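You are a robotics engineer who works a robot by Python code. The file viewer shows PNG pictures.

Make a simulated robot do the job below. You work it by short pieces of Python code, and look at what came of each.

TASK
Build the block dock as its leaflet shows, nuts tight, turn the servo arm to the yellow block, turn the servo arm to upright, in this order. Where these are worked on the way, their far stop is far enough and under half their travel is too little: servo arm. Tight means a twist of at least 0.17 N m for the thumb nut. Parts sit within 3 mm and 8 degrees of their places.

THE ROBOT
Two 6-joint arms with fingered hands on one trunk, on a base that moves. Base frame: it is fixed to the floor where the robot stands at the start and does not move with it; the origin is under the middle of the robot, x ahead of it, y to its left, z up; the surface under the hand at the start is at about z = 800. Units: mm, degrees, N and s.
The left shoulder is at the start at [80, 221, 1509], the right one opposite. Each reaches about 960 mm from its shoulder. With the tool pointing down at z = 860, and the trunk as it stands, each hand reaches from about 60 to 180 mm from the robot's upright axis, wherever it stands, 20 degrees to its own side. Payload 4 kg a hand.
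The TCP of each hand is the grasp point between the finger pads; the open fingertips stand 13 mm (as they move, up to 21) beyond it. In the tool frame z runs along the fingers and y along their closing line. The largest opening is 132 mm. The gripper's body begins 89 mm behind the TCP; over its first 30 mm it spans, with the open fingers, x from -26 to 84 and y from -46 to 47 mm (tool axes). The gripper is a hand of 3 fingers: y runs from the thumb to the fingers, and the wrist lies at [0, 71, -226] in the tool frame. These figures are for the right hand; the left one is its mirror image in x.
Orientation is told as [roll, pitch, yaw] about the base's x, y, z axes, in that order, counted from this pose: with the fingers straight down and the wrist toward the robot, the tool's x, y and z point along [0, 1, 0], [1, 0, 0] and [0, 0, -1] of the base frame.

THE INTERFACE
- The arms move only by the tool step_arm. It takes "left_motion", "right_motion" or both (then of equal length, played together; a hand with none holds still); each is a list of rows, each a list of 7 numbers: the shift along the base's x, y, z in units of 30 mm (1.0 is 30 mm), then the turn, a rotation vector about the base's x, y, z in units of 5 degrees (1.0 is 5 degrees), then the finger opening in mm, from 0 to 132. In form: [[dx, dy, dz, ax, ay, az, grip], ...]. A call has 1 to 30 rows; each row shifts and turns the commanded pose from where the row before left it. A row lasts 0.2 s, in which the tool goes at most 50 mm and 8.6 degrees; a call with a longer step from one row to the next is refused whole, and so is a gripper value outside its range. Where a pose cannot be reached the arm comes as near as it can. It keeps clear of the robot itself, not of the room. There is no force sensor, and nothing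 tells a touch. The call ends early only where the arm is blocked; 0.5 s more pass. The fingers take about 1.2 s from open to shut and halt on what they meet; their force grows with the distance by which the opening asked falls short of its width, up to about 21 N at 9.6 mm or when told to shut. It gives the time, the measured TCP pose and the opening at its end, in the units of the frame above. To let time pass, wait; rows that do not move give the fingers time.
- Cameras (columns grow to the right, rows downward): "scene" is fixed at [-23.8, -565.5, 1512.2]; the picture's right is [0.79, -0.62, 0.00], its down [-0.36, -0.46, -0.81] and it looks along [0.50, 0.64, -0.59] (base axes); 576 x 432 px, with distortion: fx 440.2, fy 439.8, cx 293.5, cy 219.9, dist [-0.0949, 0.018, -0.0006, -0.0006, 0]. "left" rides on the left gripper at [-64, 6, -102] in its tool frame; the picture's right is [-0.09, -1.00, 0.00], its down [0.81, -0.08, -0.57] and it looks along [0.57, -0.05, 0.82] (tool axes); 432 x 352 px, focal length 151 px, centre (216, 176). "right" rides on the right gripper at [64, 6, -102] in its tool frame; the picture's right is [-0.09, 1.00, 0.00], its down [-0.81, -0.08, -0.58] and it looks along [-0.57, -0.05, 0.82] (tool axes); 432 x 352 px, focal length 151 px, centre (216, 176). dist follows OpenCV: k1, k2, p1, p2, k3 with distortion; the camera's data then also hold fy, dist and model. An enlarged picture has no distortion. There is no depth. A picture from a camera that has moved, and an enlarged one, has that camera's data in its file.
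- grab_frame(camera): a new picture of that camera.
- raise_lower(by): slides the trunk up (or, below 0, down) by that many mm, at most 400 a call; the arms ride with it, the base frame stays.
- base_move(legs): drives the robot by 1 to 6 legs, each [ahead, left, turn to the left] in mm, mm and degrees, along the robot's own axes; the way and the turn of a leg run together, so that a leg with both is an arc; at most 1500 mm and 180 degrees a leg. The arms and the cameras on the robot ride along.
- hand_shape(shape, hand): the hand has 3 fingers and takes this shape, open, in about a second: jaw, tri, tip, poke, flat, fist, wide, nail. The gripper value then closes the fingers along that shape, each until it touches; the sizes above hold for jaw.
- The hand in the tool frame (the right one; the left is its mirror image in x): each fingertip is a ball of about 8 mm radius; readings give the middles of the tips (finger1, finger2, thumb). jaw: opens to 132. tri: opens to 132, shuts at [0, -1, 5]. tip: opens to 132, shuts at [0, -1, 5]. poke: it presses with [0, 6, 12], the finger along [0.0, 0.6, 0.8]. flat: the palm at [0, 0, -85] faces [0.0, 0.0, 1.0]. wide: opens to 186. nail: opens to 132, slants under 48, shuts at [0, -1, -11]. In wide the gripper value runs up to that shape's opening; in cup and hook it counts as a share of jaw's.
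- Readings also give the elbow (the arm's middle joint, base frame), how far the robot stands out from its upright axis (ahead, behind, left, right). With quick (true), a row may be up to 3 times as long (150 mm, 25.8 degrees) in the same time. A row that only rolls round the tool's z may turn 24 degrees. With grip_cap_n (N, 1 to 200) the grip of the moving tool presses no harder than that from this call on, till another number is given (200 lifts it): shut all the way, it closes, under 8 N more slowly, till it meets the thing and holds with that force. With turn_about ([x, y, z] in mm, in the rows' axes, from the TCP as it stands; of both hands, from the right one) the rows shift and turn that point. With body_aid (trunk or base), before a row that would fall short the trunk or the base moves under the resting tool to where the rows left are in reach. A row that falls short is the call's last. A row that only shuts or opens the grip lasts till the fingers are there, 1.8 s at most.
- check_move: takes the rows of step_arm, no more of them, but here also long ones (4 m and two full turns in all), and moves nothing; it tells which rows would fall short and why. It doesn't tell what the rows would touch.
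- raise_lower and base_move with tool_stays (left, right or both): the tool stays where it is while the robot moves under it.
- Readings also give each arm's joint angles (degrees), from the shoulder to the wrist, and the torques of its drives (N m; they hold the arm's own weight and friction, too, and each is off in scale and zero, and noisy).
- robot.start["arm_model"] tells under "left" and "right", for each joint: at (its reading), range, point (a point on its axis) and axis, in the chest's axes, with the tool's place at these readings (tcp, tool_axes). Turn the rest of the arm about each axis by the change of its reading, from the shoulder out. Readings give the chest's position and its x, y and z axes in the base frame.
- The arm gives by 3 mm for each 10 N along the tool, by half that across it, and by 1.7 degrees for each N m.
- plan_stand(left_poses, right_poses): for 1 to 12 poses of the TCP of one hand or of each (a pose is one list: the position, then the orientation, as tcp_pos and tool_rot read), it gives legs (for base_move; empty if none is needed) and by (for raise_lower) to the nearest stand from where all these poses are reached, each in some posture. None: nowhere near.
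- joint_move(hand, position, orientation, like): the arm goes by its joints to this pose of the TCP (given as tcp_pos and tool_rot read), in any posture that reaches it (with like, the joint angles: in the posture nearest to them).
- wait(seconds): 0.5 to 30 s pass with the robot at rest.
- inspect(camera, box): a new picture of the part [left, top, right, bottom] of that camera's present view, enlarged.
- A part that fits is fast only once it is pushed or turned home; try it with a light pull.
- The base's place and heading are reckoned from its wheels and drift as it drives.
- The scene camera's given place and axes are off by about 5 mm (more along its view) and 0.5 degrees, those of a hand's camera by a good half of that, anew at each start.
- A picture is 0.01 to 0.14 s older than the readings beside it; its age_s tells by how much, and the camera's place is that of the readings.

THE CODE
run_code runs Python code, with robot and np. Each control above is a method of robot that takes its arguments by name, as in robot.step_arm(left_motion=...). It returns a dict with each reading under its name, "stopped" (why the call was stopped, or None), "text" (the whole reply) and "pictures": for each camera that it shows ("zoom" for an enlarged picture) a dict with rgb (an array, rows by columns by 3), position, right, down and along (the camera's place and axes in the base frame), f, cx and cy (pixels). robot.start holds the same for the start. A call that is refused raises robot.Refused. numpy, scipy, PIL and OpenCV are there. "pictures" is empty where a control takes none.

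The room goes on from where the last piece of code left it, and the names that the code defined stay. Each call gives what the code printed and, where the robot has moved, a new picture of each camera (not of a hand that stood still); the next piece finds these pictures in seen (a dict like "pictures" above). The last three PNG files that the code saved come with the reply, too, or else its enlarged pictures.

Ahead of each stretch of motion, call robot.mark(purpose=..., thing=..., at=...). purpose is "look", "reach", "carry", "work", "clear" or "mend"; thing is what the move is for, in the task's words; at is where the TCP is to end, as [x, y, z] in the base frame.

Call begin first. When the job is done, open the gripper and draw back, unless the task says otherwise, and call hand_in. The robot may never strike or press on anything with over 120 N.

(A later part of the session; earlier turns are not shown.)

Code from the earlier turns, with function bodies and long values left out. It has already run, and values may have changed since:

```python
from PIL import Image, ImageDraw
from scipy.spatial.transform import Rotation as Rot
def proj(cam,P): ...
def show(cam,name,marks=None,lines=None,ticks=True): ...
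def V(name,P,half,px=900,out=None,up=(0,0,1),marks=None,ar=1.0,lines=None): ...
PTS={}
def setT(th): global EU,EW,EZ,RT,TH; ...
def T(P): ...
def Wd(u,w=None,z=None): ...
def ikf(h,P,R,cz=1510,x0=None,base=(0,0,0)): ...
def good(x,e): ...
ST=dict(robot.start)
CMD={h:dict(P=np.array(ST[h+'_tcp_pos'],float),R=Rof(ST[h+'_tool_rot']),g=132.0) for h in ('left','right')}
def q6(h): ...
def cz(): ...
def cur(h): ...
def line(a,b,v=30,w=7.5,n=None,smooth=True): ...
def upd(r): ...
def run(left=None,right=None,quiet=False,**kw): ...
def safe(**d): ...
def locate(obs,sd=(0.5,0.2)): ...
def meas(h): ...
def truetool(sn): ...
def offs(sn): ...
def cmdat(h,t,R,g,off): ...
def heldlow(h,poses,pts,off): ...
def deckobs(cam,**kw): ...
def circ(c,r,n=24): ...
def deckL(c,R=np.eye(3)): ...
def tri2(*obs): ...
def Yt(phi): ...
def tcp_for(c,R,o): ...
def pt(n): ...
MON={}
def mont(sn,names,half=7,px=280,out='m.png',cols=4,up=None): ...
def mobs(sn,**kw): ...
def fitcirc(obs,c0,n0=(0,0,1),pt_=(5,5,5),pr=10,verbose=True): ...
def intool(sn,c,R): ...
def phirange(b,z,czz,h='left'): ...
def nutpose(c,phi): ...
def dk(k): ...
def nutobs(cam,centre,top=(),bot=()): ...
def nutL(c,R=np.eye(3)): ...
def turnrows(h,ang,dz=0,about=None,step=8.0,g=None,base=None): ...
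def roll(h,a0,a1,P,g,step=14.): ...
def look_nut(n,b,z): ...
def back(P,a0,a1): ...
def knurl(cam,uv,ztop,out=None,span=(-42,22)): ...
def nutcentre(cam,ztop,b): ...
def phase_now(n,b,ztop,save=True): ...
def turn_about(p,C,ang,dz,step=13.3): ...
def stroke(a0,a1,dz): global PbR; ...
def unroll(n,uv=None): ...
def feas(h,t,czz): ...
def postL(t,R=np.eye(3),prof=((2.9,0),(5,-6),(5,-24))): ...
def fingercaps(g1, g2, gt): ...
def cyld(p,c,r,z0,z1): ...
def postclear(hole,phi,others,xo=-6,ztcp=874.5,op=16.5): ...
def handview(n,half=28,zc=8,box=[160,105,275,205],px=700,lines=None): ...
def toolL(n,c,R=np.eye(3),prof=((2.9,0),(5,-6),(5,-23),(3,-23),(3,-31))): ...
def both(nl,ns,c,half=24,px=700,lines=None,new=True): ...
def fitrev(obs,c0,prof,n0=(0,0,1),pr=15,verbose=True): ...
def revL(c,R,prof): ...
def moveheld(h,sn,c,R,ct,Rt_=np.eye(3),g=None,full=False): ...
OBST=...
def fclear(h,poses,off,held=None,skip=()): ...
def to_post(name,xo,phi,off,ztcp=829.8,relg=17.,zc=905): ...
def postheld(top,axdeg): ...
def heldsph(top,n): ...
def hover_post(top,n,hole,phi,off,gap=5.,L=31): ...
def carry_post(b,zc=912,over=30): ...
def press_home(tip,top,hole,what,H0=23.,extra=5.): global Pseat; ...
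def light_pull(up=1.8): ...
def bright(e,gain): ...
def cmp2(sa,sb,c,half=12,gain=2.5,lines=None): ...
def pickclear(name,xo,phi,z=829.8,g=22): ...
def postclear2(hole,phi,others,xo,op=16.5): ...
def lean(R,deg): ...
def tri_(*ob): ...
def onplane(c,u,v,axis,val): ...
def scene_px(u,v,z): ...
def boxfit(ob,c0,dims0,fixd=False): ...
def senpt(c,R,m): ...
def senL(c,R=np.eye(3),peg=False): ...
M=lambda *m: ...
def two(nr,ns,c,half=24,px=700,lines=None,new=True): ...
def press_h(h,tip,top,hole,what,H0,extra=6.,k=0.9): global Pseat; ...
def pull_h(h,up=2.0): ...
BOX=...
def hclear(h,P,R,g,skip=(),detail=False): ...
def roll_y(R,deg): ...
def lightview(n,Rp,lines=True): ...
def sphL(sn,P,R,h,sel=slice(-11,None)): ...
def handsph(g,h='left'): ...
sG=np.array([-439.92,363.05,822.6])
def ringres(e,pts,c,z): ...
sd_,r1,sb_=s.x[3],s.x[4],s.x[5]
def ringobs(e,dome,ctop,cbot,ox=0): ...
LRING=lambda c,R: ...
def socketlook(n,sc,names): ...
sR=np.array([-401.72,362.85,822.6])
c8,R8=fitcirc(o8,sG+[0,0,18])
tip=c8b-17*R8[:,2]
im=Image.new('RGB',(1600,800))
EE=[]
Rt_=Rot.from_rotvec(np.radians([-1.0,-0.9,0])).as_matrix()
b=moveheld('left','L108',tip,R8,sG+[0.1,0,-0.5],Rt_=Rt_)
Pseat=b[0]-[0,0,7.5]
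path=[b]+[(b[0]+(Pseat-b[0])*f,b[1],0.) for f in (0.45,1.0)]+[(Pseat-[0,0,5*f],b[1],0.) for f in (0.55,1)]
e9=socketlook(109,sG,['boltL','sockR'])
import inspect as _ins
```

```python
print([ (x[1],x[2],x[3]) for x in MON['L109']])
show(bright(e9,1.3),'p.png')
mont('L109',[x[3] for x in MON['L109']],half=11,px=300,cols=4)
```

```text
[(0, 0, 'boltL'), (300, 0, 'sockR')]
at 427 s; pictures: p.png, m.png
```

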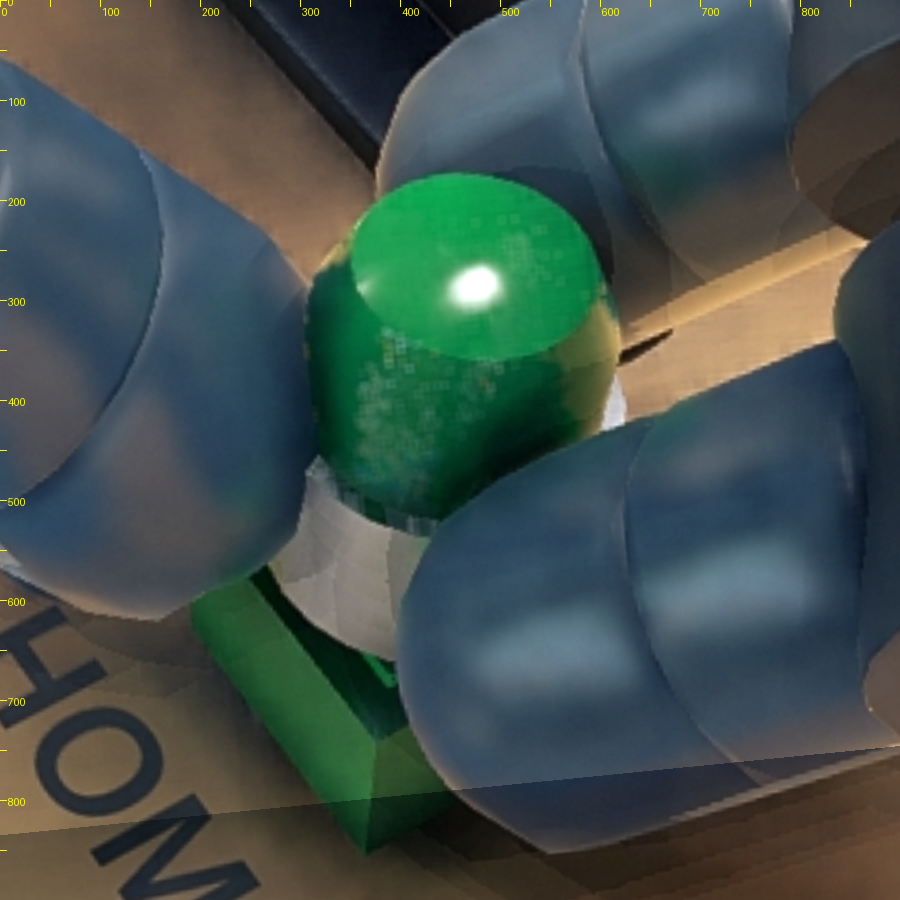

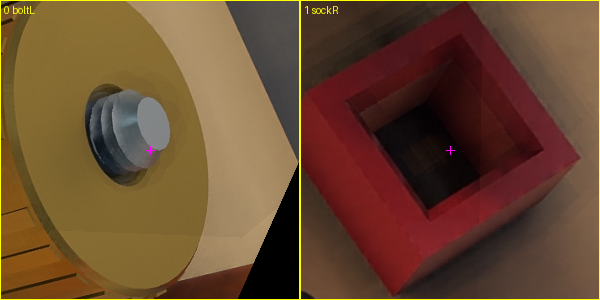

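```python
c1,ox,oy,_=MON['L109'][1]
for sx in (-1,1):
    for sy in (-1,1):
        print(sx,sy,'red mouth',(proj(c1,[Wd(sR+[5.4*sx,5.4*sy,0])])[0]+[ox,oy]).round(0),'green outer',proj(e9,[Wd(sG+[7.4*sx,7.4*sy,0])])[0].round(0),'bot',proj(e9,[Wd(sG+[7.4*sx,7.4*sy,-9.85])])[0].round(0),'mouth',proj(e9,[Wd(sG+[5.4*sx,5.4*sy,0])])[0].round(0))
print(r1,sd_,sb_)
```

```text
-1 -1 red mouth [349. 126.] green outer [205. 539.] bot [202. 656.] mouth [266. 551.]
-1 1 red mouth [465.  58.] green outer [471. 401.] bot [455. 521.] mouth [461. 449.]
1 -1 red mouth [435. 247.] green outer [390. 780.] bot [377. 889.] mouth [402. 725.]
1 1 red mouth [549. 174.] green outer [662. 625.] bot [634. 738.] mouth [600. 613.]
5.013978009192974 8.33756817735898 8.985021872425037
at 427 s; pictures: none, as the robot has not moved
```

```python
cb,_,_,_=MON['L109'][0]
obs=[(cb,153,123,'boltL'),(c1,345-300,101,sR+[-5.4,-5.4,0]),(c1,463-300,32,sR+[-5.4,5.4,0]),(c1,544-300,151,sR+[5.4,5.4,0]),(c1,428-300,222,sR+[5.4,-5.4,0]),
 (e9,378,740,sG+[7.4,-7.4,0]),(e9,368,853,sG+[7.4,-7.4,-9.85]),(e9,393,688,sG+[5.4,-5.4,0])]
locate(obs,sd=(1.5,0.4)); offs('L109')
ob=ringobs(e9,[(350,265),(598,270),(485,360),(400,335),(560,335),(460,173),(385,200),(550,205)],[(360,508),(430,535),(625,410),(320,462)],[(320,625),(395,660),(275,572),(355,647)])
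cL9,RL9=fitcirc(ob,sG+[0,0,10])
print('collar bottom centre',cL9-RL9[:,2]*9,'vs',sG)
intool('L109',cL9,RL9)
e=V('L109',Wd(sG+[0,0,10]),19,900,None,up=truetool('L109')[1][:,0])
show(bright(e,1.3),'p.png',lines=revL(cL9+RL9[:,2]*11,RL9,np.array([[11-sd_,r1],[11,7.5],[20,7.5]]))+[Wd(sG+np.array([[a,b,0] for a,b in [(-7.4,-7.4),(7.4,-7.4),(7.4,7.4),(-7.4,7.4),(-7.4,-7.4)]]))])
```

```text
located L109 [-0.48 -1.7  -0.55 -0.03  0.05  0.18] res [0.03, 0.06, 0.23, 0.12, 0.17, 0.09, 0.05, 0.1]
L109 true TCP [-441.47  359.48  837.03] off [0.41 0.07 5.49] rot off [-0.07 -0.17 -0.79]
centre [-440.36  364.11  832.23] tilt [-3.5 -1.6] sd [0.19 0.17 0.36 0.3  0.47] rms 2.4
collar bottom centre [-440.10809631  363.571985    823.24876552] vs [-439.92  363.05  822.6 ]
in tool [1.18 3.91 5.39] axis [9.8 7.6]
at 427 s; pictures: p.png
```

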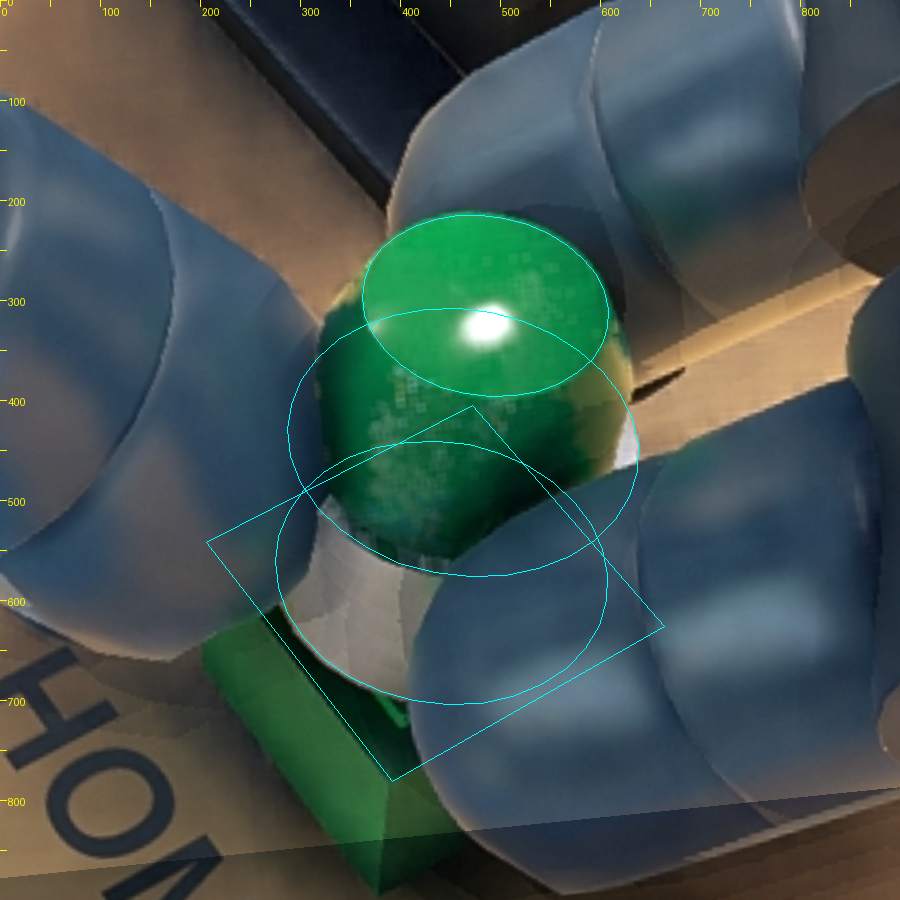

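```python
robot.mark(purpose='work',thing='green light',at=(Pseat+[0,0,3]).round(0).tolist())
pull_h('left',3.0)
e10=socketlook(110,sG,['boltL','sockR'])
print(meas('left'))
```

```text
left T [-441.88  360.7   838.41] err [-0.    1.29 -1.14] [-0.23 -0.41 -0.62] rot [6.3, -5.8, -54.3] gap 5.4 cz 1581.6 t 427.8
[[-12.2, 9.6, 3.8], [11.8, 8.7, 5.1], [0.0, -8.8, 3.0]] [-0.54, 15.2, 0.56, 7.91, -0.9, -0.04, -0.3]
(array([484.75993939, 300.62434622, 838.40875786]), array([[ 0.8001233 ,  0.58161387,  0.14672426],
       [ 0.58994468, -0.80726188, -0.01713268],
       [ 0.1084803 ,  0.10026745, -0.98902905]]))
at 428 s; pictures: scene, p.png, m.png
```

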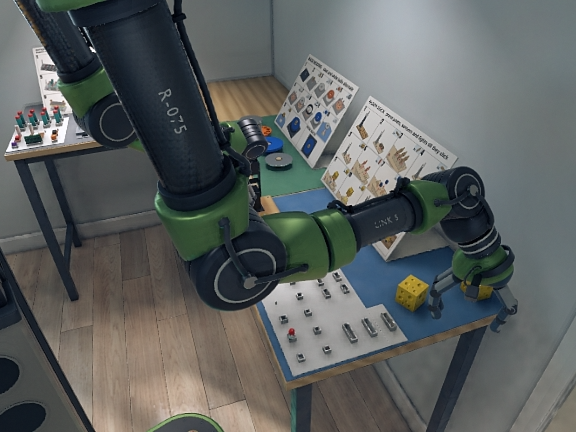

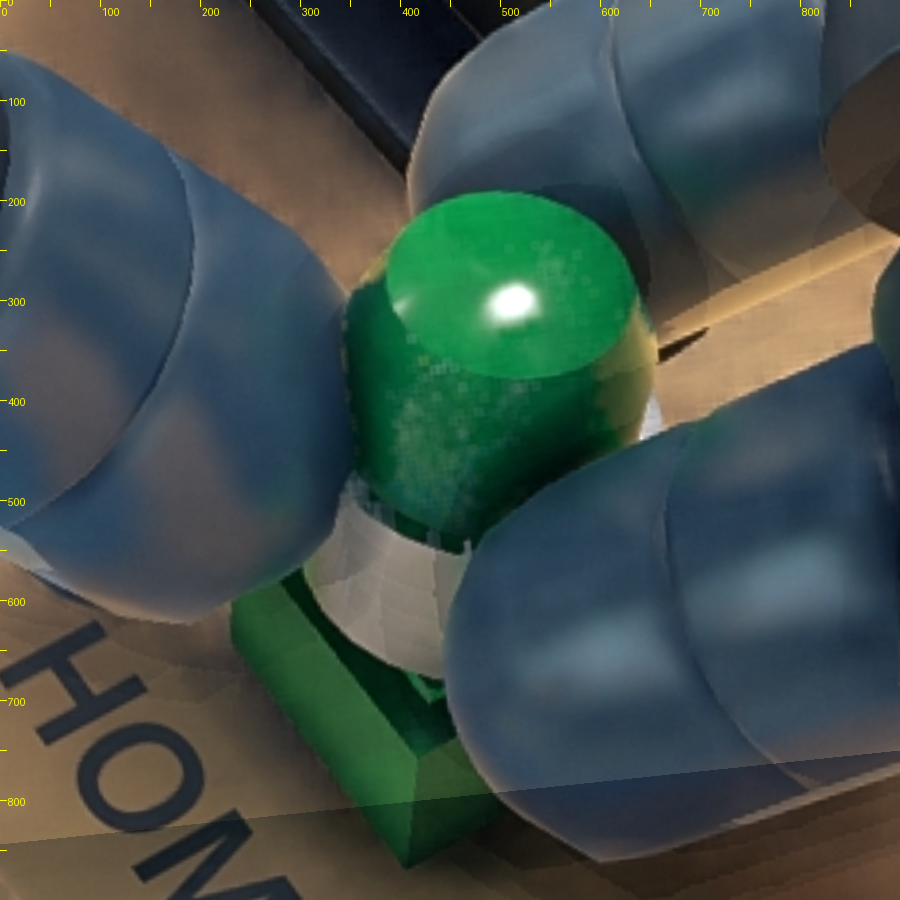

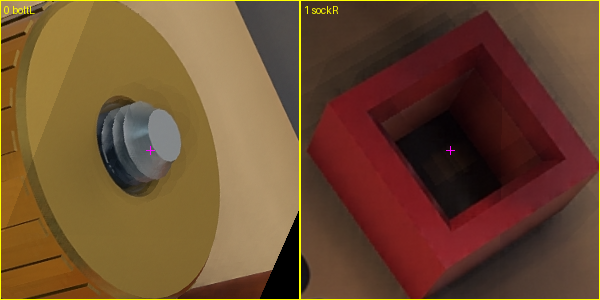

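```python
cb,_,_,_=MON['L110'][0]; c1=MON['L110'][1][0]
obs=[(cb,164,135,'boltL'),(c1,368-300,112,sR+[-5.4,-5.4,0]),(c1,481-300,42,sR+[-5.4,5.4,0]),(c1,566-300,160,sR+[5.4,5.4,0]),(c1,450-300,231,sR+[5.4,-5.4,0]),
 (e10,417,756,sG+[7.4,-7.4,0]),(e10,408,867,sG+[7.4,-7.4,-9.85]),(e10,430,703,sG+[5.4,-5.4,0])]
locate(obs,sd=(1.5,0.4)); offs('L110')
ob=ringobs(e10,[(388,270),(636,300),(530,378),(440,357),(600,355),(497,191),(420,215),(590,225)],[(400,530),(460,552),(661,415),(360,487)],[(350,640),(435,677),(305,582),(390,664)])
cL10,RL10=fitcirc(ob,sG+[0,0,10])
print('collar bottom centre',cL10-RL10[:,2]*9,'vs',sG)
intool('L110',cL10,RL10)
e=V('L110',Wd(sG+[0,0,10]),19,900,None,up=truetool('L110')[1][:,0])
show(bright(e,1.8),'p.png',lines=revL(cL10+RL10[:,2]*11,RL10,np.array([[11-sd_,r1],[11,7.5],[20,7.5]]))+[Wd(sG+np.array([[a,b,0] for a,b in [(-7.4,-7.4),(7.4,-7.4),(7.4,7.4),(-7.4,7.4),(-7.4,-7.4)]]))])
e=V('L110',Wd(sG+[3,-6,0]),7,700,None,up=truetool('L110')[1][:,0]); show(bright(e,2.5),'n.png')
```

```text
located L110 [ 1.05 -0.71 -0.32  0.06  0.02  0.27] res [0.01, 0.16, 0.1, 0.11, 0.14, 0.09, 0.04, 0.07]
L110 true TCP [-441.69  359.35  837.99] off [ 0.19 -0.05 -1.55] rot off [-0.41 -0.34 -0.82]
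centre [-440.11  363.83  832.67] tilt [-4.1 -0.9] sd [0.18 0.15 0.32 0.3  0.4 ] rms 2.09
collar bottom centre [-439.97080742  363.17426334  823.69620732] vs [-439.92  363.05  822.6 ]
in tool [0.68 4.02 5.85] axis [9.2 8.4]
at 428 s; pictures: p.png, n.png
```

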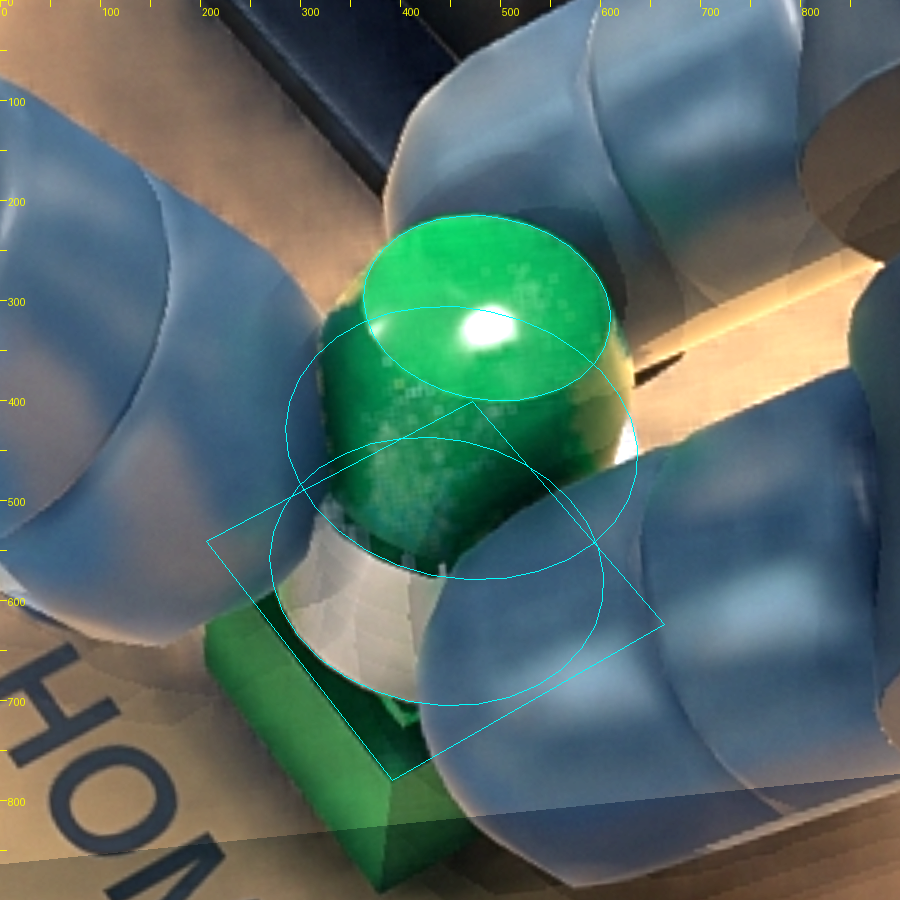

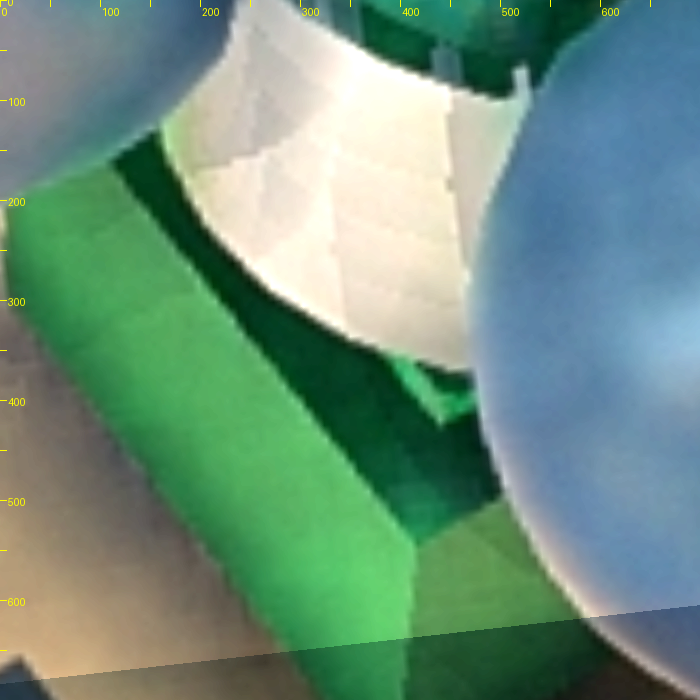

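```python
a=cur('left'); offL=np.array([0.3,0,-0.8])
P0=Pseat+[0,0,1.5]
ax=-a[1][:,2]
path=[(P0,a[1],0.),(P0,a[1],12.),(P0,a[1],22.),(P0+ax*2,a[1],26.),(P0+ax*8,a[1],28.),(P0+ax*16,a[1],30.),(P0+ax*20,a[1],30.)]
for p in path: print(hclear('left',T(p[0])+offL,p[1],max(p[2],5),detail=True))
```

```text
{'nutL': 26, 'deck': 25, 'ribs': 28, 'sbase': 13, 'house': 13, 'brack': 16, 'upper': 21, 'fork': 16, 'plate': 11}
{'nutL': 24, 'deck': 23, 'ribs': 27, 'sbase': 14, 'house': 14, 'brack': 16, 'upper': 21, 'fork': 16, 'plate': 10}
{'nutL': 21, 'bL': 28, 'deck': 20, 'ribs': 24, 'sbase': 16, 'house': 15, 'brack': 16, 'upper': 21, 'fork': 16, 'plate': 10}
{'nutL': 21, 'bL': 27, 'deck': 20, 'ribs': 24, 'sbase': 18, 'house': 16, 'brack': 16, 'upper': 22, 'fork': 16, 'plate': 12}
{'nutL': 22, 'bL': 29, 'deck': 21, 'ribs': 25, 'sbase': 24, 'house': 17, 'brack': 18, 'upper': 23, 'fork': 16, 'plate': 17}
{'nutL': 24, 'deck': 23, 'ribs': 26, 'house': 18, 'brack': 21, 'upper': 24, 'fork': 15, 'plate': 25}
{'nutL': 26, 'deck': 24, 'ribs': 28, 'house': 18, 'brack': 23, 'upper': 24, 'fork': 14, 'plate': 29}
at 428 s; pictures: none, as the robot has not moved
```

```python
robot.mark(purpose='clear',thing='green light',at=path[-1][0].round(0).tolist())
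run(left=path)
e11=socketlook(111,sG,['boltL','sockR'])
```

```text
left T [-442.79  356.37  857.9 ] err [-1.71 -0.08  0.09] [-0.22 -0.32 -0.68] rot [6.4, -5.9, -54.4] gap 29.2 cz 1581.8 t 430.4
at 430 s; pictures: scene, left, p.png, m.png
```

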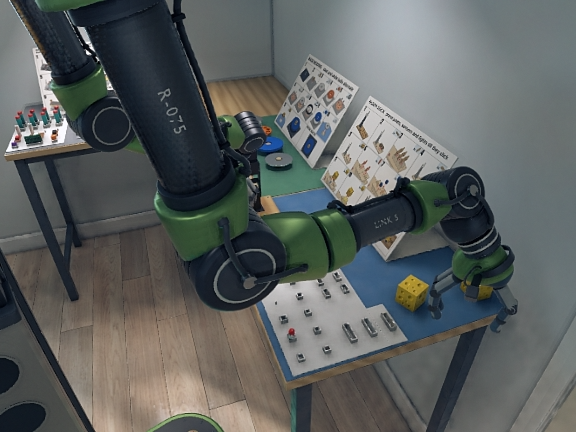

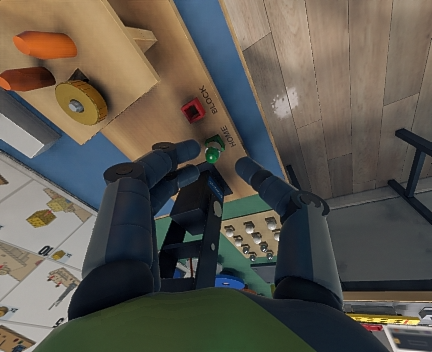

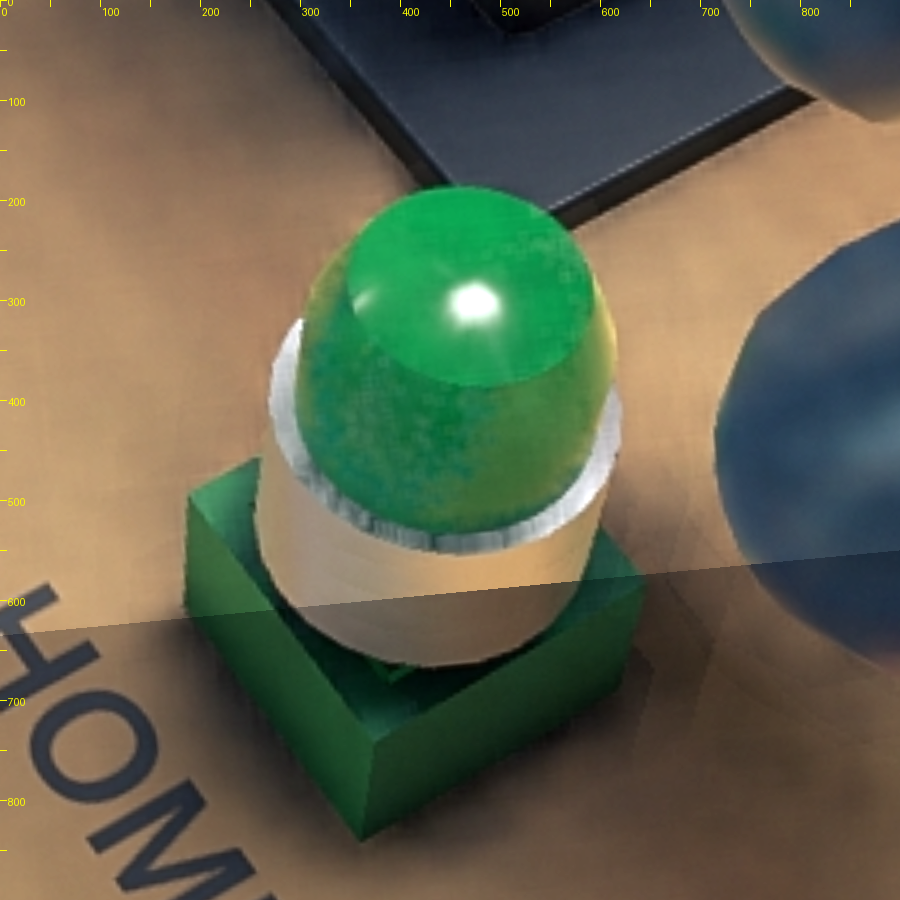

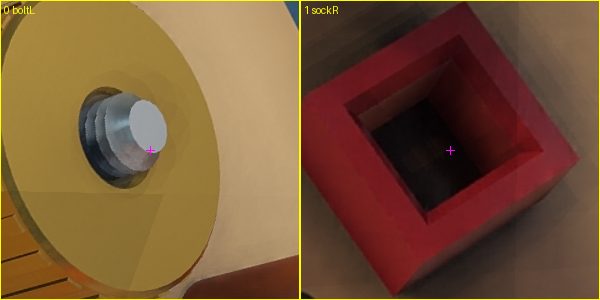

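```python
cb=MON['L111'][0][0]; c1=MON['L111'][1][0]
obs=[(cb,148,125,'boltL'),(c1,344-300,103,sR+[-5.4,-5.4,0]),(c1,458-300,34,sR+[-5.4,5.4,0]),(c1,543-300,151,sR+[5.4,5.4,0]),(c1,427-300,224,sR+[5.4,-5.4,0]),
 (e11,375,738,sG+[7.4,-7.4,0]),(e11,362,842,sG+[7.4,-7.4,-9.85]),(e11,393,682,sG+[5.4,-5.4,0]),(e11,189,495,sG+[-7.4,-7.4,0]),(e11,645,579,sG+[7.4,7.4,0])]
locate(obs,sd=(1.5,0.4)); offL=offs('L111')
ob=ringobs(e11,[(348,275),(594,298),(480,386),(390,355),(560,362),(460,186),(385,210),(550,218)],[(270,395),(300,319),(300,475),(370,535),(450,553),(530,537),(600,485),(621,425)],[(258,535),(290,602),(350,648),(440,666),(520,650),(575,595)])
cL11,RL11=fitcirc(ob,sG+[0,0,10])
print('collar bottom centre',cL11-RL11[:,2]*9,'vs',sG)
e=V('L111',Wd(sG+[0,0,10]),19,900,None,up=truetool('L111')[1][:,0])
show(bright(e,1.5),'p.png',lines=revL(cL11+RL11[:,2]*11,RL11,np.array([[11-sd_,r1],[11,7.5],[20,7.5]]))+[Wd(sG+np.array([[a,b,0] for a,b in [(-7.4,-7.4),(7.4,-7.4),(7.4,7.4),(-7.4,7.4),(-7.4,-7.4)]]))]+[(l,(255,0,255)) for l in revL(sG+[0,0,20],np.eye(3),np.array([[11-sd_,r1],[11,7.5],[20,7.5]]))])
```

```text
located L111 [-0.36 -1.42 -0.74 -0.01 -0.07  0.17] res [0.07, 0.18, 0.06, 0.05, 0.14, 0.09, 0.15, 0.22, 0.1, 0.12]
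L111 true TCP [-441.19  356.04  857.6 ] off [-0.11 -0.41 -0.21] rot off [-0.26 -0.27 -0.85]
centre [-439.97  363.66  832.88] tilt [-3.2 -1.2] sd [0.15 0.13 0.33 0.27 0.27] rms 0.86
collar bottom centre [-439.77528644  363.16344376  823.9006666 ] vs [-439.92  363.05  822.6 ]
at 430 s; pictures: p.png
```

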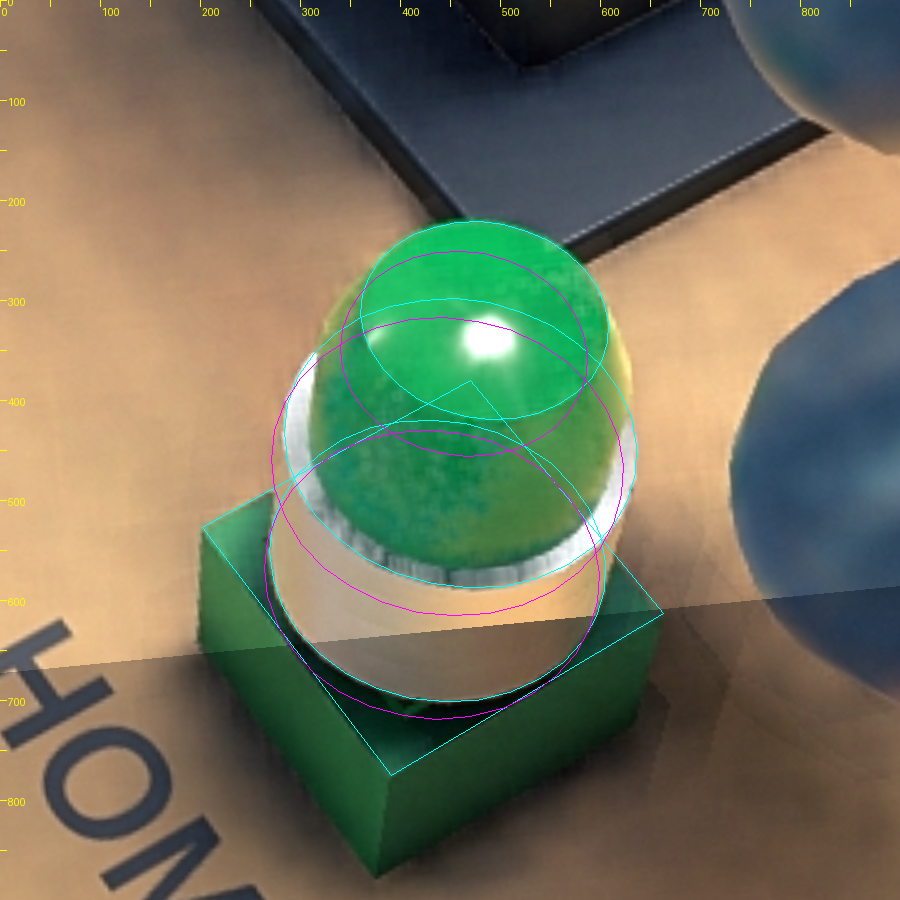

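```python
a=cur('left'); topG=cL11+RL11[:,2]*11; print(topG)
RT_=RT.T@a[1]
for nm,R in [('now',a[1]),('less lean',lean(a[1],-3)),('phi-25',lean(roll_y(Yt(-25),6),5)),('phi-15',lean(roll_y(Yt(-15),6),5))]:
    Rt=RT.T@R
    ctr=Rt@np.array([0.6,18,-13.5])   # axis of the thumb's last link
    P=topG+[0,0,8.8]-ctr
    print(nm,P.round(1),[hclear('left',P,R,g,skip=('plate','sbase')) for g in (0,30,60,100)])
    x,e=ikf('left',Wd(P),R,cz(),q6('left')); print(x.round(0),e,good(x,e))
    x,e=ikf('left',Wd(P+[0,0,35]),R,cz(),q6('left')); print(x.round(0),e,good(x,e))
```

```text
[-440.20636711  364.2629248   843.86576892]
now [-450.4  351.2  837.5] [(9.4, 'house'), (10.5, 'house'), (11.0, 'fork'), (9.4, 'deck')]
[  5.   9.  61. -32. -86. -49.] 0.006526863700776169 True
[  5.   7.  71. -32. -92. -53.] 0.0008528954872713348 True
less lean [-450.8  350.5  838.3] [(9.3, 'house'), (10.4, 'house'), (12.1, 'fork'), (8.6, 'deck')]
[  4.  11.  59. -34. -88. -48.] 0.01711055165159135 True
[  4.   8.  69. -34. -94. -52.] 0.0012960407520536167 True
phi-25 [-448.2  349.5  837.7] [(8.1, 'house'), (9.2, 'house'), (11.5, 'fork'), (11.5, 'fork')]
[  5.  11.  59. -29. -91. -42.] 3.836303482987019e-05 True
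[  5.   9.  68. -30. -97. -45.] 0.003524130014987177 True
phi-15 [-445.5  348.3  837.7] [(6.7, 'house'), (6.8, 'house'), (8.7, 'house'), (10.1, 'fork')]
[  5.  13.  57. -25. -94. -34.] 0.00024639422283716385 True
[   5.   10.   67.  -26. -101.  -37.] 4.170001025252483e-05 True
at 430 s; pictures: none, as the robot has not moved
```

```python
a=cur('left'); Rt=RT.T@a[1]; Pp=topG+[0,0,8.8]-Rt@np.array([0.6,18,-13.5])
up=Pp+[0,0,30]
print(hclear('left',up,a[1],30),hclear('left',up,a[1],100))
path=line(a,cmdat('left',up,a[1],30,offL),n=3)
robot.mark(purpose='reach',thing='green light',at=Wd(Pp).round(0).tolist())
if safe(left=path):
    run(left=path)
    r=upd(robot.hand_shape(shape='poke',hand='left')); CMD['left']['g']=132.
    print(r['text'][:900]); print(ST['left_fingertips'])
    e12=socketlook(112,sG,['boltL','sockR'])
```

```text
(8.4, 'fork') (8.4, 'fork')
left T [-452.11  350.83  866.78] err [-1.77 -0.78 -0.9 ] [-0.11 -0.24 -0.64] rot [6.4, -5.9, -54.4] gap 29.2 cz 1582.0 t 431.5
clock: 433.1
left_tcp_pos: [478.3, 311.7, 866.6]
left_tool_rot: [6.4, -5.9, -54.4]
left_finger_gap: 0.0
left_shape: poke
left_fingertips: [[-12.0, 12.5, -20.3], [12.1, 12.7, -19.7], [-0.2, 26.3, -11.5]]
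left_joint angles: [5.3, 6.6, 0.0, 70.2, -31.9, -90.9, -53.4]
left_joint torques: [-0.29, 12.16, 0.61, 7.2, -0.5, -0.09, -0.34]
left_elbow: [161.7, 226.7, 1215.5]
right_tcp_pos: [522.3, -356.4, 953.4]
right_tool_rot: [0.5, 1.2, 116.0]
right_finger_gap: 79.7
right_shape: jaw
right_fingertips: [[12.0, 46.9, 5.2], [-12.0, 47.1, 5.8], [-0.2, -49.7, 3.3]]
right_joint angles: [9.1, 5.3, 0.0, 85.5, -35.6, -68.7, -118.4]
right_joint torques: [0.06, 9.78, 1.88, 8.02, -0.56, 0.26, -0.16]
right_elbow: [150.1, -233.9, 1213.1]
trunk travel left (down, up): [-835.0, 5.0]
robot x, y, heading: [0.0, 0.4, -0.2]
stands out: [567.0, 290.0, 361.0, 427.0]
chest position: [3.3, 0.2, 1582.0]
chest axes: [[1.0, 
[[-12.0, 12.5, -20.3], [12.1, 12.7, -19.7], [-0.2, 26.3, -11.5]]
at 433 s; pictures: scene, left, p.png, m.png
```

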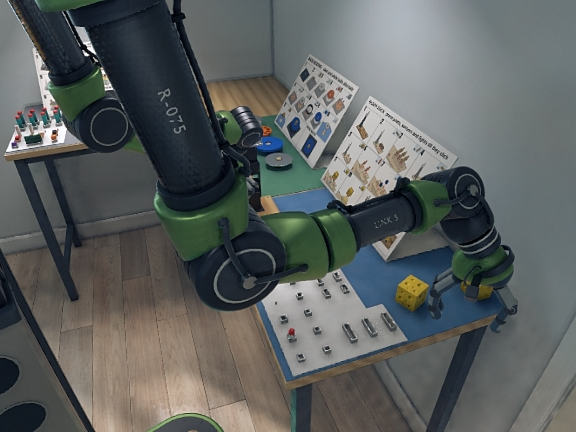

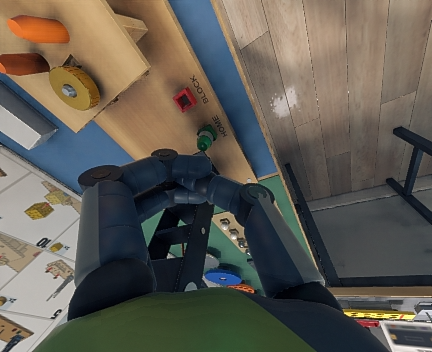

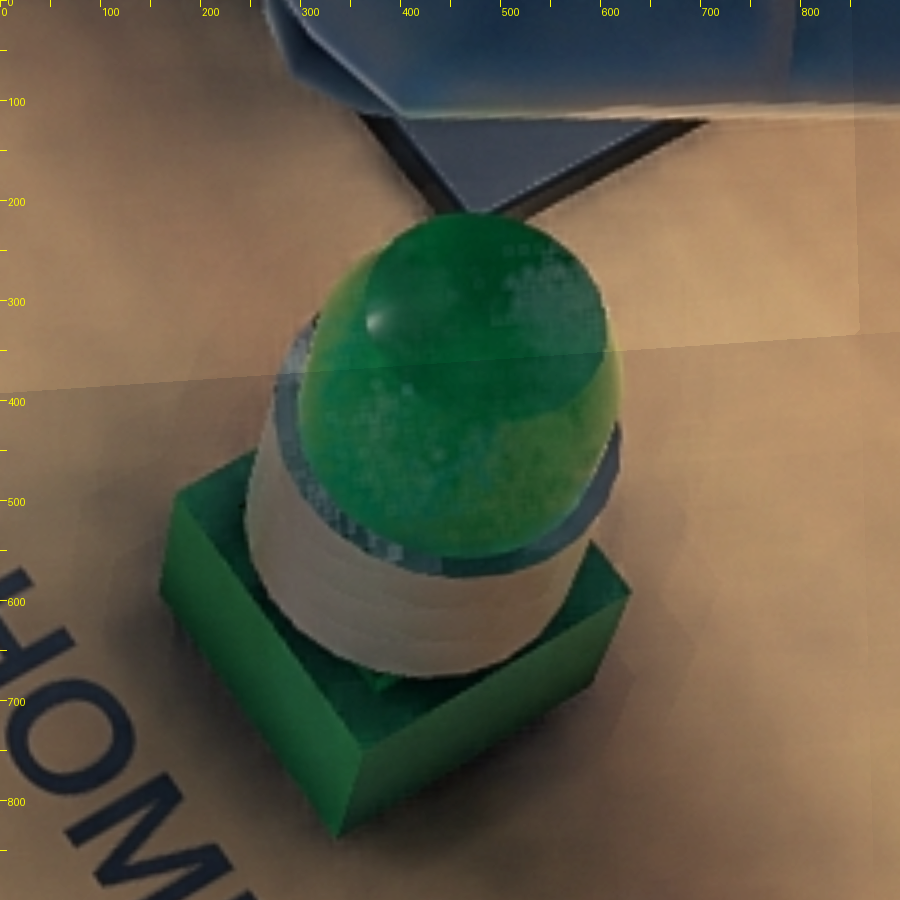

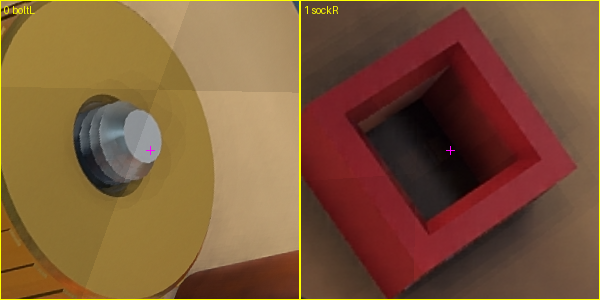

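```python
cb=MON['L112'][0][0]; c1=MON['L112'][1][0]
obs=[(cb,143,136,'boltL'),(c1,344-300,113,sR+[-5.4,-5.4,0]),(c1,457-300,42,sR+[-5.4,5.4,0]),(c1,541-300,159,sR+[5.4,5.4,0]),(c1,429-300,234,sR+[5.4,-5.4,0]),
 (e12,360,747,sG+[7.4,-7.4,0]),(e12,339,839,sG+[7.4,-7.4,-9.85]),(e12,380,690,sG+[5.4,-5.4,0]),(e12,176,494,sG+[-7.4,-7.4,0]),(e12,631,591,sG+[7.4,7.4,0])]
locate(obs,sd=(1.5,0.4)); offL=offs('L112')
P,Rtt=truetool('L112'); Rt=RT.T@Rtt
axisP=T(P)+Rt@np.array([0.1,19,-13.0]); print('thumb axis pt',axisP,'top',topG)
d=topG+[0.1,-0.4,8.8]-axisP; print(d)
a=cur('left'); Pseat=a[0]+Wd(d)
path=[(a[0]+Wd(d*[f2,f2,f]),a[1],132.) for f,f2 in ((0.2,0.5),(0.55,1),(0.85,1),(1.0,1))]+[(Pseat-[0,0,z],a[1],132.) for z in (3.5,7,10)]
robot.mark(purpose='work',thing='green light',at=Pseat.round(0).tolist())
if safe(left=path):
    run(left=path); print(ST['left_fingertips'],ST['left_joint torques'])
    e13=socketlook(113,sG,['boltL','sockR'])
```

```text
located L112 [-0.46 -0.41 -0.86  0.05 -0.03  0.17] res [0.11, 0.13, 0.06, 0.05, 0.18, 0.25, 0.14, 0.17, 0.12, 0.11]
L112 true TCP [-451.1   350.82  867.34] off [-0.77 -0.79 -0.33] rot off [-0.22 -0.21 -0.79]
thumb axis pt [-439.77288589  364.40096866  882.0765739 ] top [-440.20636711  364.2629248   843.86576892]
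[ -0.33348122  -0.53804386 -29.41080498]
left T [-452.99  352.57  833.31] err [-2.33  1.5   5.04] [ 0.31 -0.44 -0.62] rot [6.6, -6.3, -54.3] gap 0.0 cz 1581.1 t 435.1
[[-11.6, 15.1, -22.0], [11.5, 15.1, -21.8], [0.4, 26.8, -15.1]] [0.28, 6.94, 0.71, 2.56, -0.22, -0.18, -0.42]
at 435 s; pictures: scene, left, p.png, m.png
```

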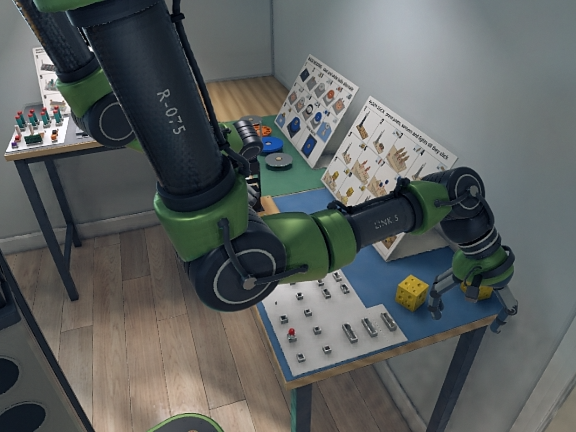

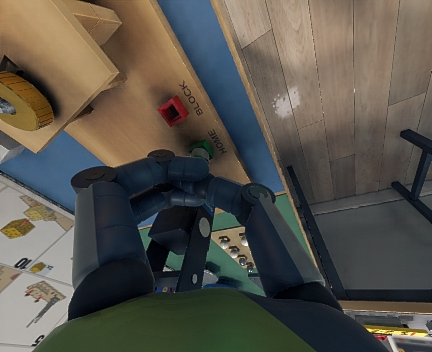

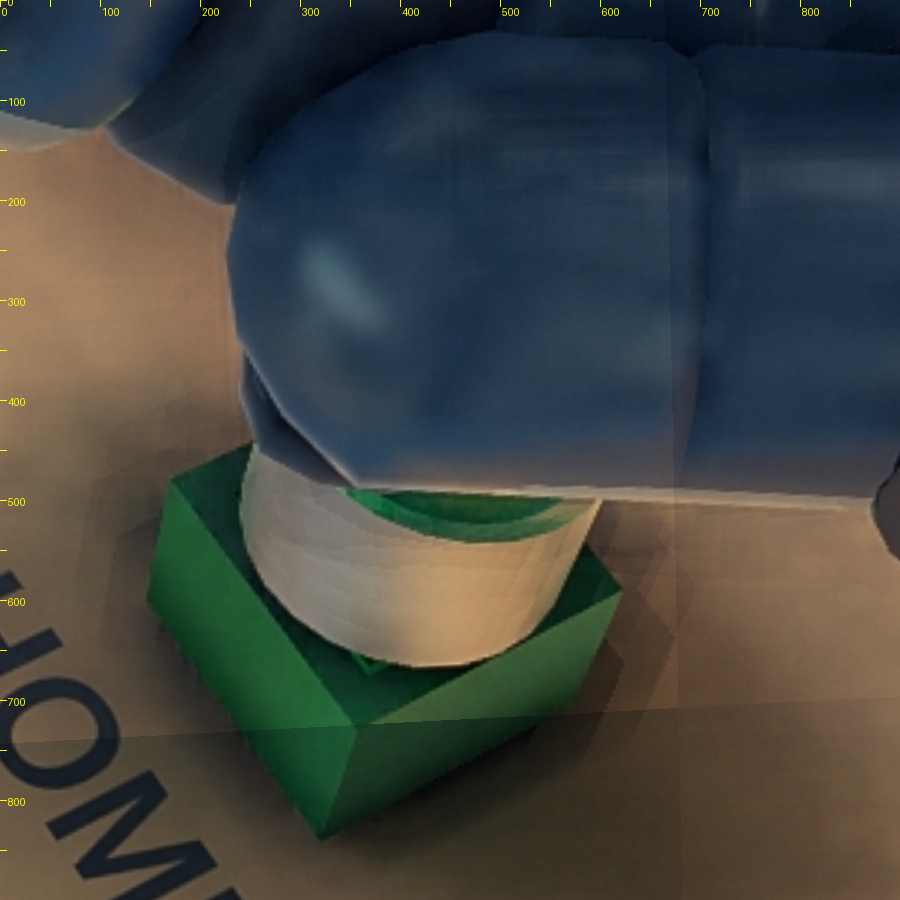

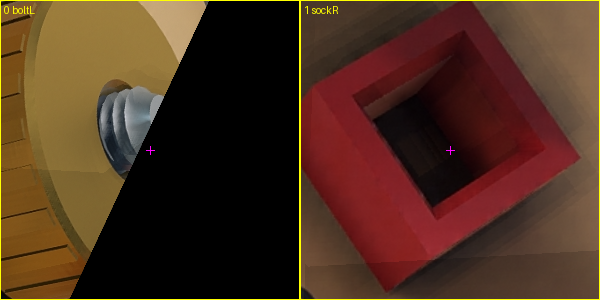

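```python
c1=MON['L113'][1][0]
obs=[(c1,352-300,96,sR+[-5.4,-5.4,0]),(c1,464-300,30,sR+[-5.4,5.4,0]),(c1,545-300,148,sR+[5.4,5.4,0]),(c1,435-300,219,sR+[5.4,-5.4,0]),
 (e13,358,729,sG+[7.4,-7.4,0]),(e13,321,839,sG+[7.4,-7.4,-9.85]),(e13,372,676,sG+[5.4,-5.4,0]),(e13,172,481,sG+[-7.4,-7.4,0]),(e13,622,588,sG+[7.4,7.4,0])]
locate(obs,sd=(1.5,0.4)); offs('L113')
ob=ringobs(e13,[],[(350,497),(400,527),(470,543),(540,533),(590,507)],[(241,520),(262,578),(320,634),(420,667),(490,656),(545,612)])
c_,R_=fitcirc(ob,sG+[0,0,10],pr=4)
print('collar bottom centre',c_-R_[:,2]*9,'vs',sG)
e=V('L113',Wd(sG+[0,0,5]),14,900,None,up=truetool('L113')[1][:,0])
show(bright(e,1.8),'p.png',lines=revL(cL11+RL11[:,2]*11,RL11,np.array([[11,7.5],[20,7.5]]))+[Wd(sG+np.array([[a,b,0] for a,b in [(-7.4,-7.4),(7.4,-7.4),(7.4,7.4),(-7.4,7.4),(-7.4,-7.4)]]))]+[(l,(255,0,255)) for l in revL(sG+[0,0,20],np.eye(3),np.array([[11,7.5],[20,7.5]]))])
```

```text
located L113 [-0.02 -1.72 -0.25  0.07 -0.16  0.31] res [0.07, 0.14, 0.02, 0.13, 0.09, 0.1, 0.07, 0.05, 0.06]
L113 true TCP [-451.41  352.16  832.33] off [-0.75  1.09  4.07] rot off [ 0.22 -0.42 -0.97]
centre [-440.6   364.57  830.8 ] tilt [-5.  -1.5] sd [0.55 0.7  1.34 0.75 0.56] rms 0.54
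collar bottom centre [-440.37086524  363.78291294  821.83270787] vs [-439.92  363.05  822.6 ]
at 435 s; pictures: p.png
```

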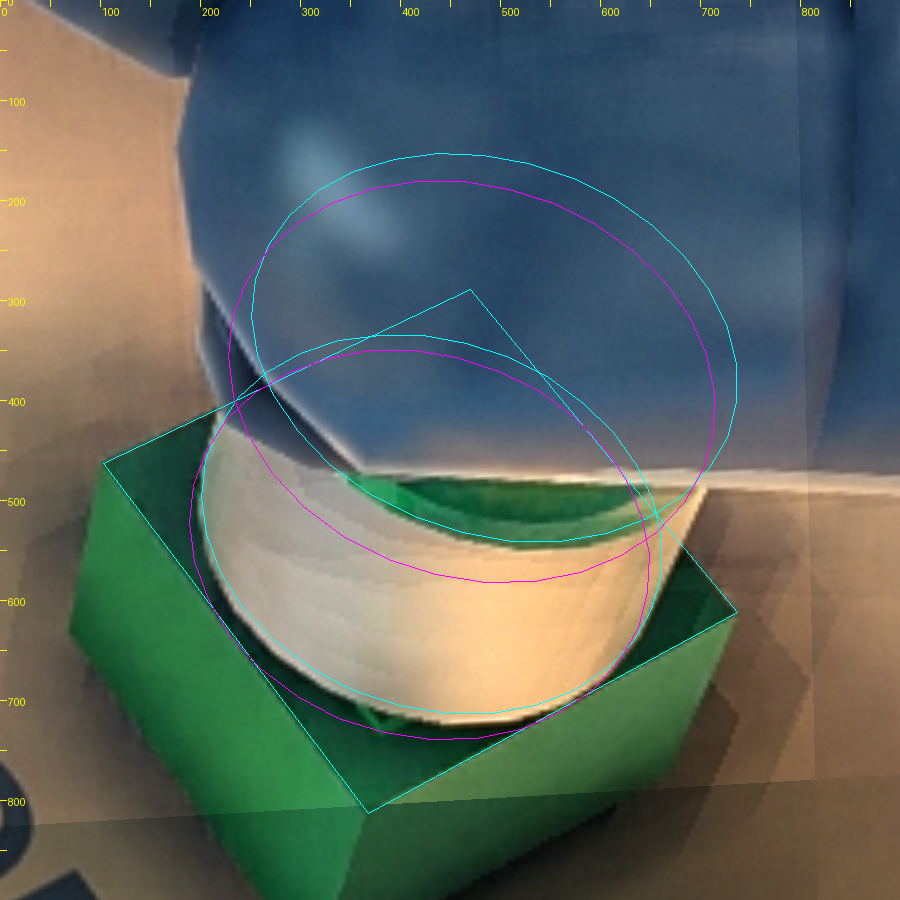

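```python
a=cur('left')
d=Wd(np.array([0.7,-2.3,0]))
path=[(a[0]+d*0.6,a[1],132.),(a[0]+d-[0,0,1.0],a[1],132.),(a[0]+d-[0,0,2.5],a[1],132.)]
robot.mark(purpose='work',thing='green light',at=(Pseat+d).round(0).tolist())
run(left=path); print(ST['left_fingertips'],ST['left_joint torques'])
e14=socketlook(114,sG,['boltL','sockR'])
```

```text
left T [-451.35  352.74  832.96] err [-1.38  3.97  7.2 ] [ 0.59 -0.32 -0.67] rot [6.6, -6.4, -54.3] gap 0.0 cz 1581.9 t 436.4
[[-11.7, 14.0, -22.3], [12.1, 13.6, -21.6], [0.4, 26.8, -15.1]] [0.21, 4.05, 0.87, 0.82, -0.16, -0.24, -0.44]
at 436 s; pictures: scene, p.png, m.png
```

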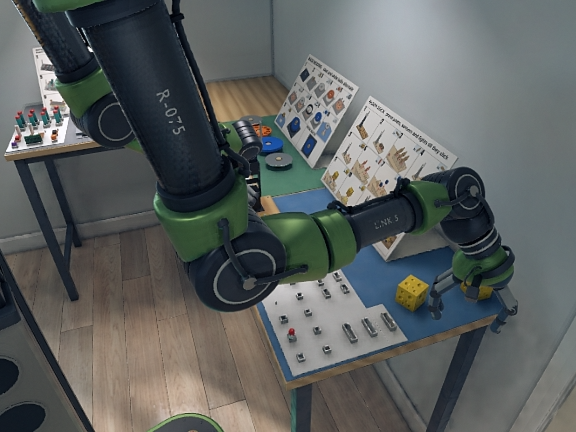

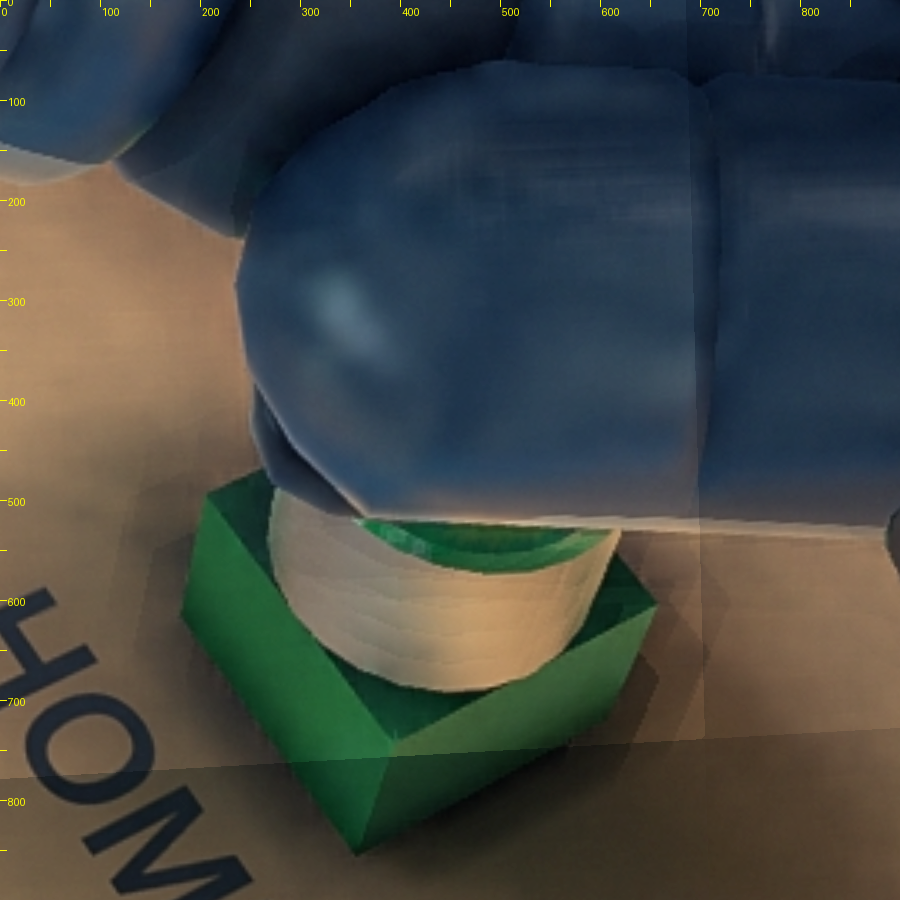

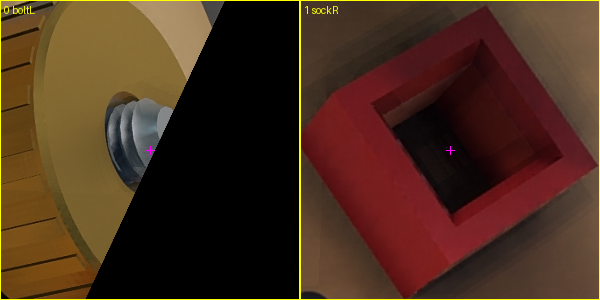

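```python
c1=MON['L114'][1][0]
obs=[(c1,371-300,104,sR+[-5.4,-5.4,0]),(c1,482-300,38,sR+[-5.4,5.4,0]),(c1,563-300,157,sR+[5.4,5.4,0]),(c1,454-300,227,sR+[5.4,-5.4,0]),
 (e14,395,742,sG+[7.4,-7.4,0]),(e14,358,855,sG+[7.4,-7.4,-9.85]),(e14,207,494,sG+[-7.4,-7.4,0]),(e14,657,603,sG+[7.4,7.4,0])]
locate(obs,sd=(1.5,0.4)); offs('L114')
e=V('L114',Wd(sG+[0,0,5]),14,900,None,up=truetool('L114')[1][:,0])
show(bright(e,1.8),'p.png',lines=[Wd(sG+np.array([[a,b,0] for a,b in [(-7.4,-7.4),(7.4,-7.4),(7.4,7.4),(-7.4,7.4),(-7.4,-7.4)]]))]+[(l,(255,0,255)) for l in revL(sG+[0,0,20],np.eye(3),np.array([[11,7.5],[20,7.5]]))])
```

```text
located L114 [ 1.02 -1.29 -0.05  0.02  0.05  0.22] res [0.08, 0.11, 0.04, 0.1, 0.06, 0.08, 0.01, 0.08]
L114 true TCP [-450.97  351.31  831.98] off [-1.    2.54  6.21] rot off [ 0.43 -0.24 -0.8 ]
at 436 s; pictures: p.png
```

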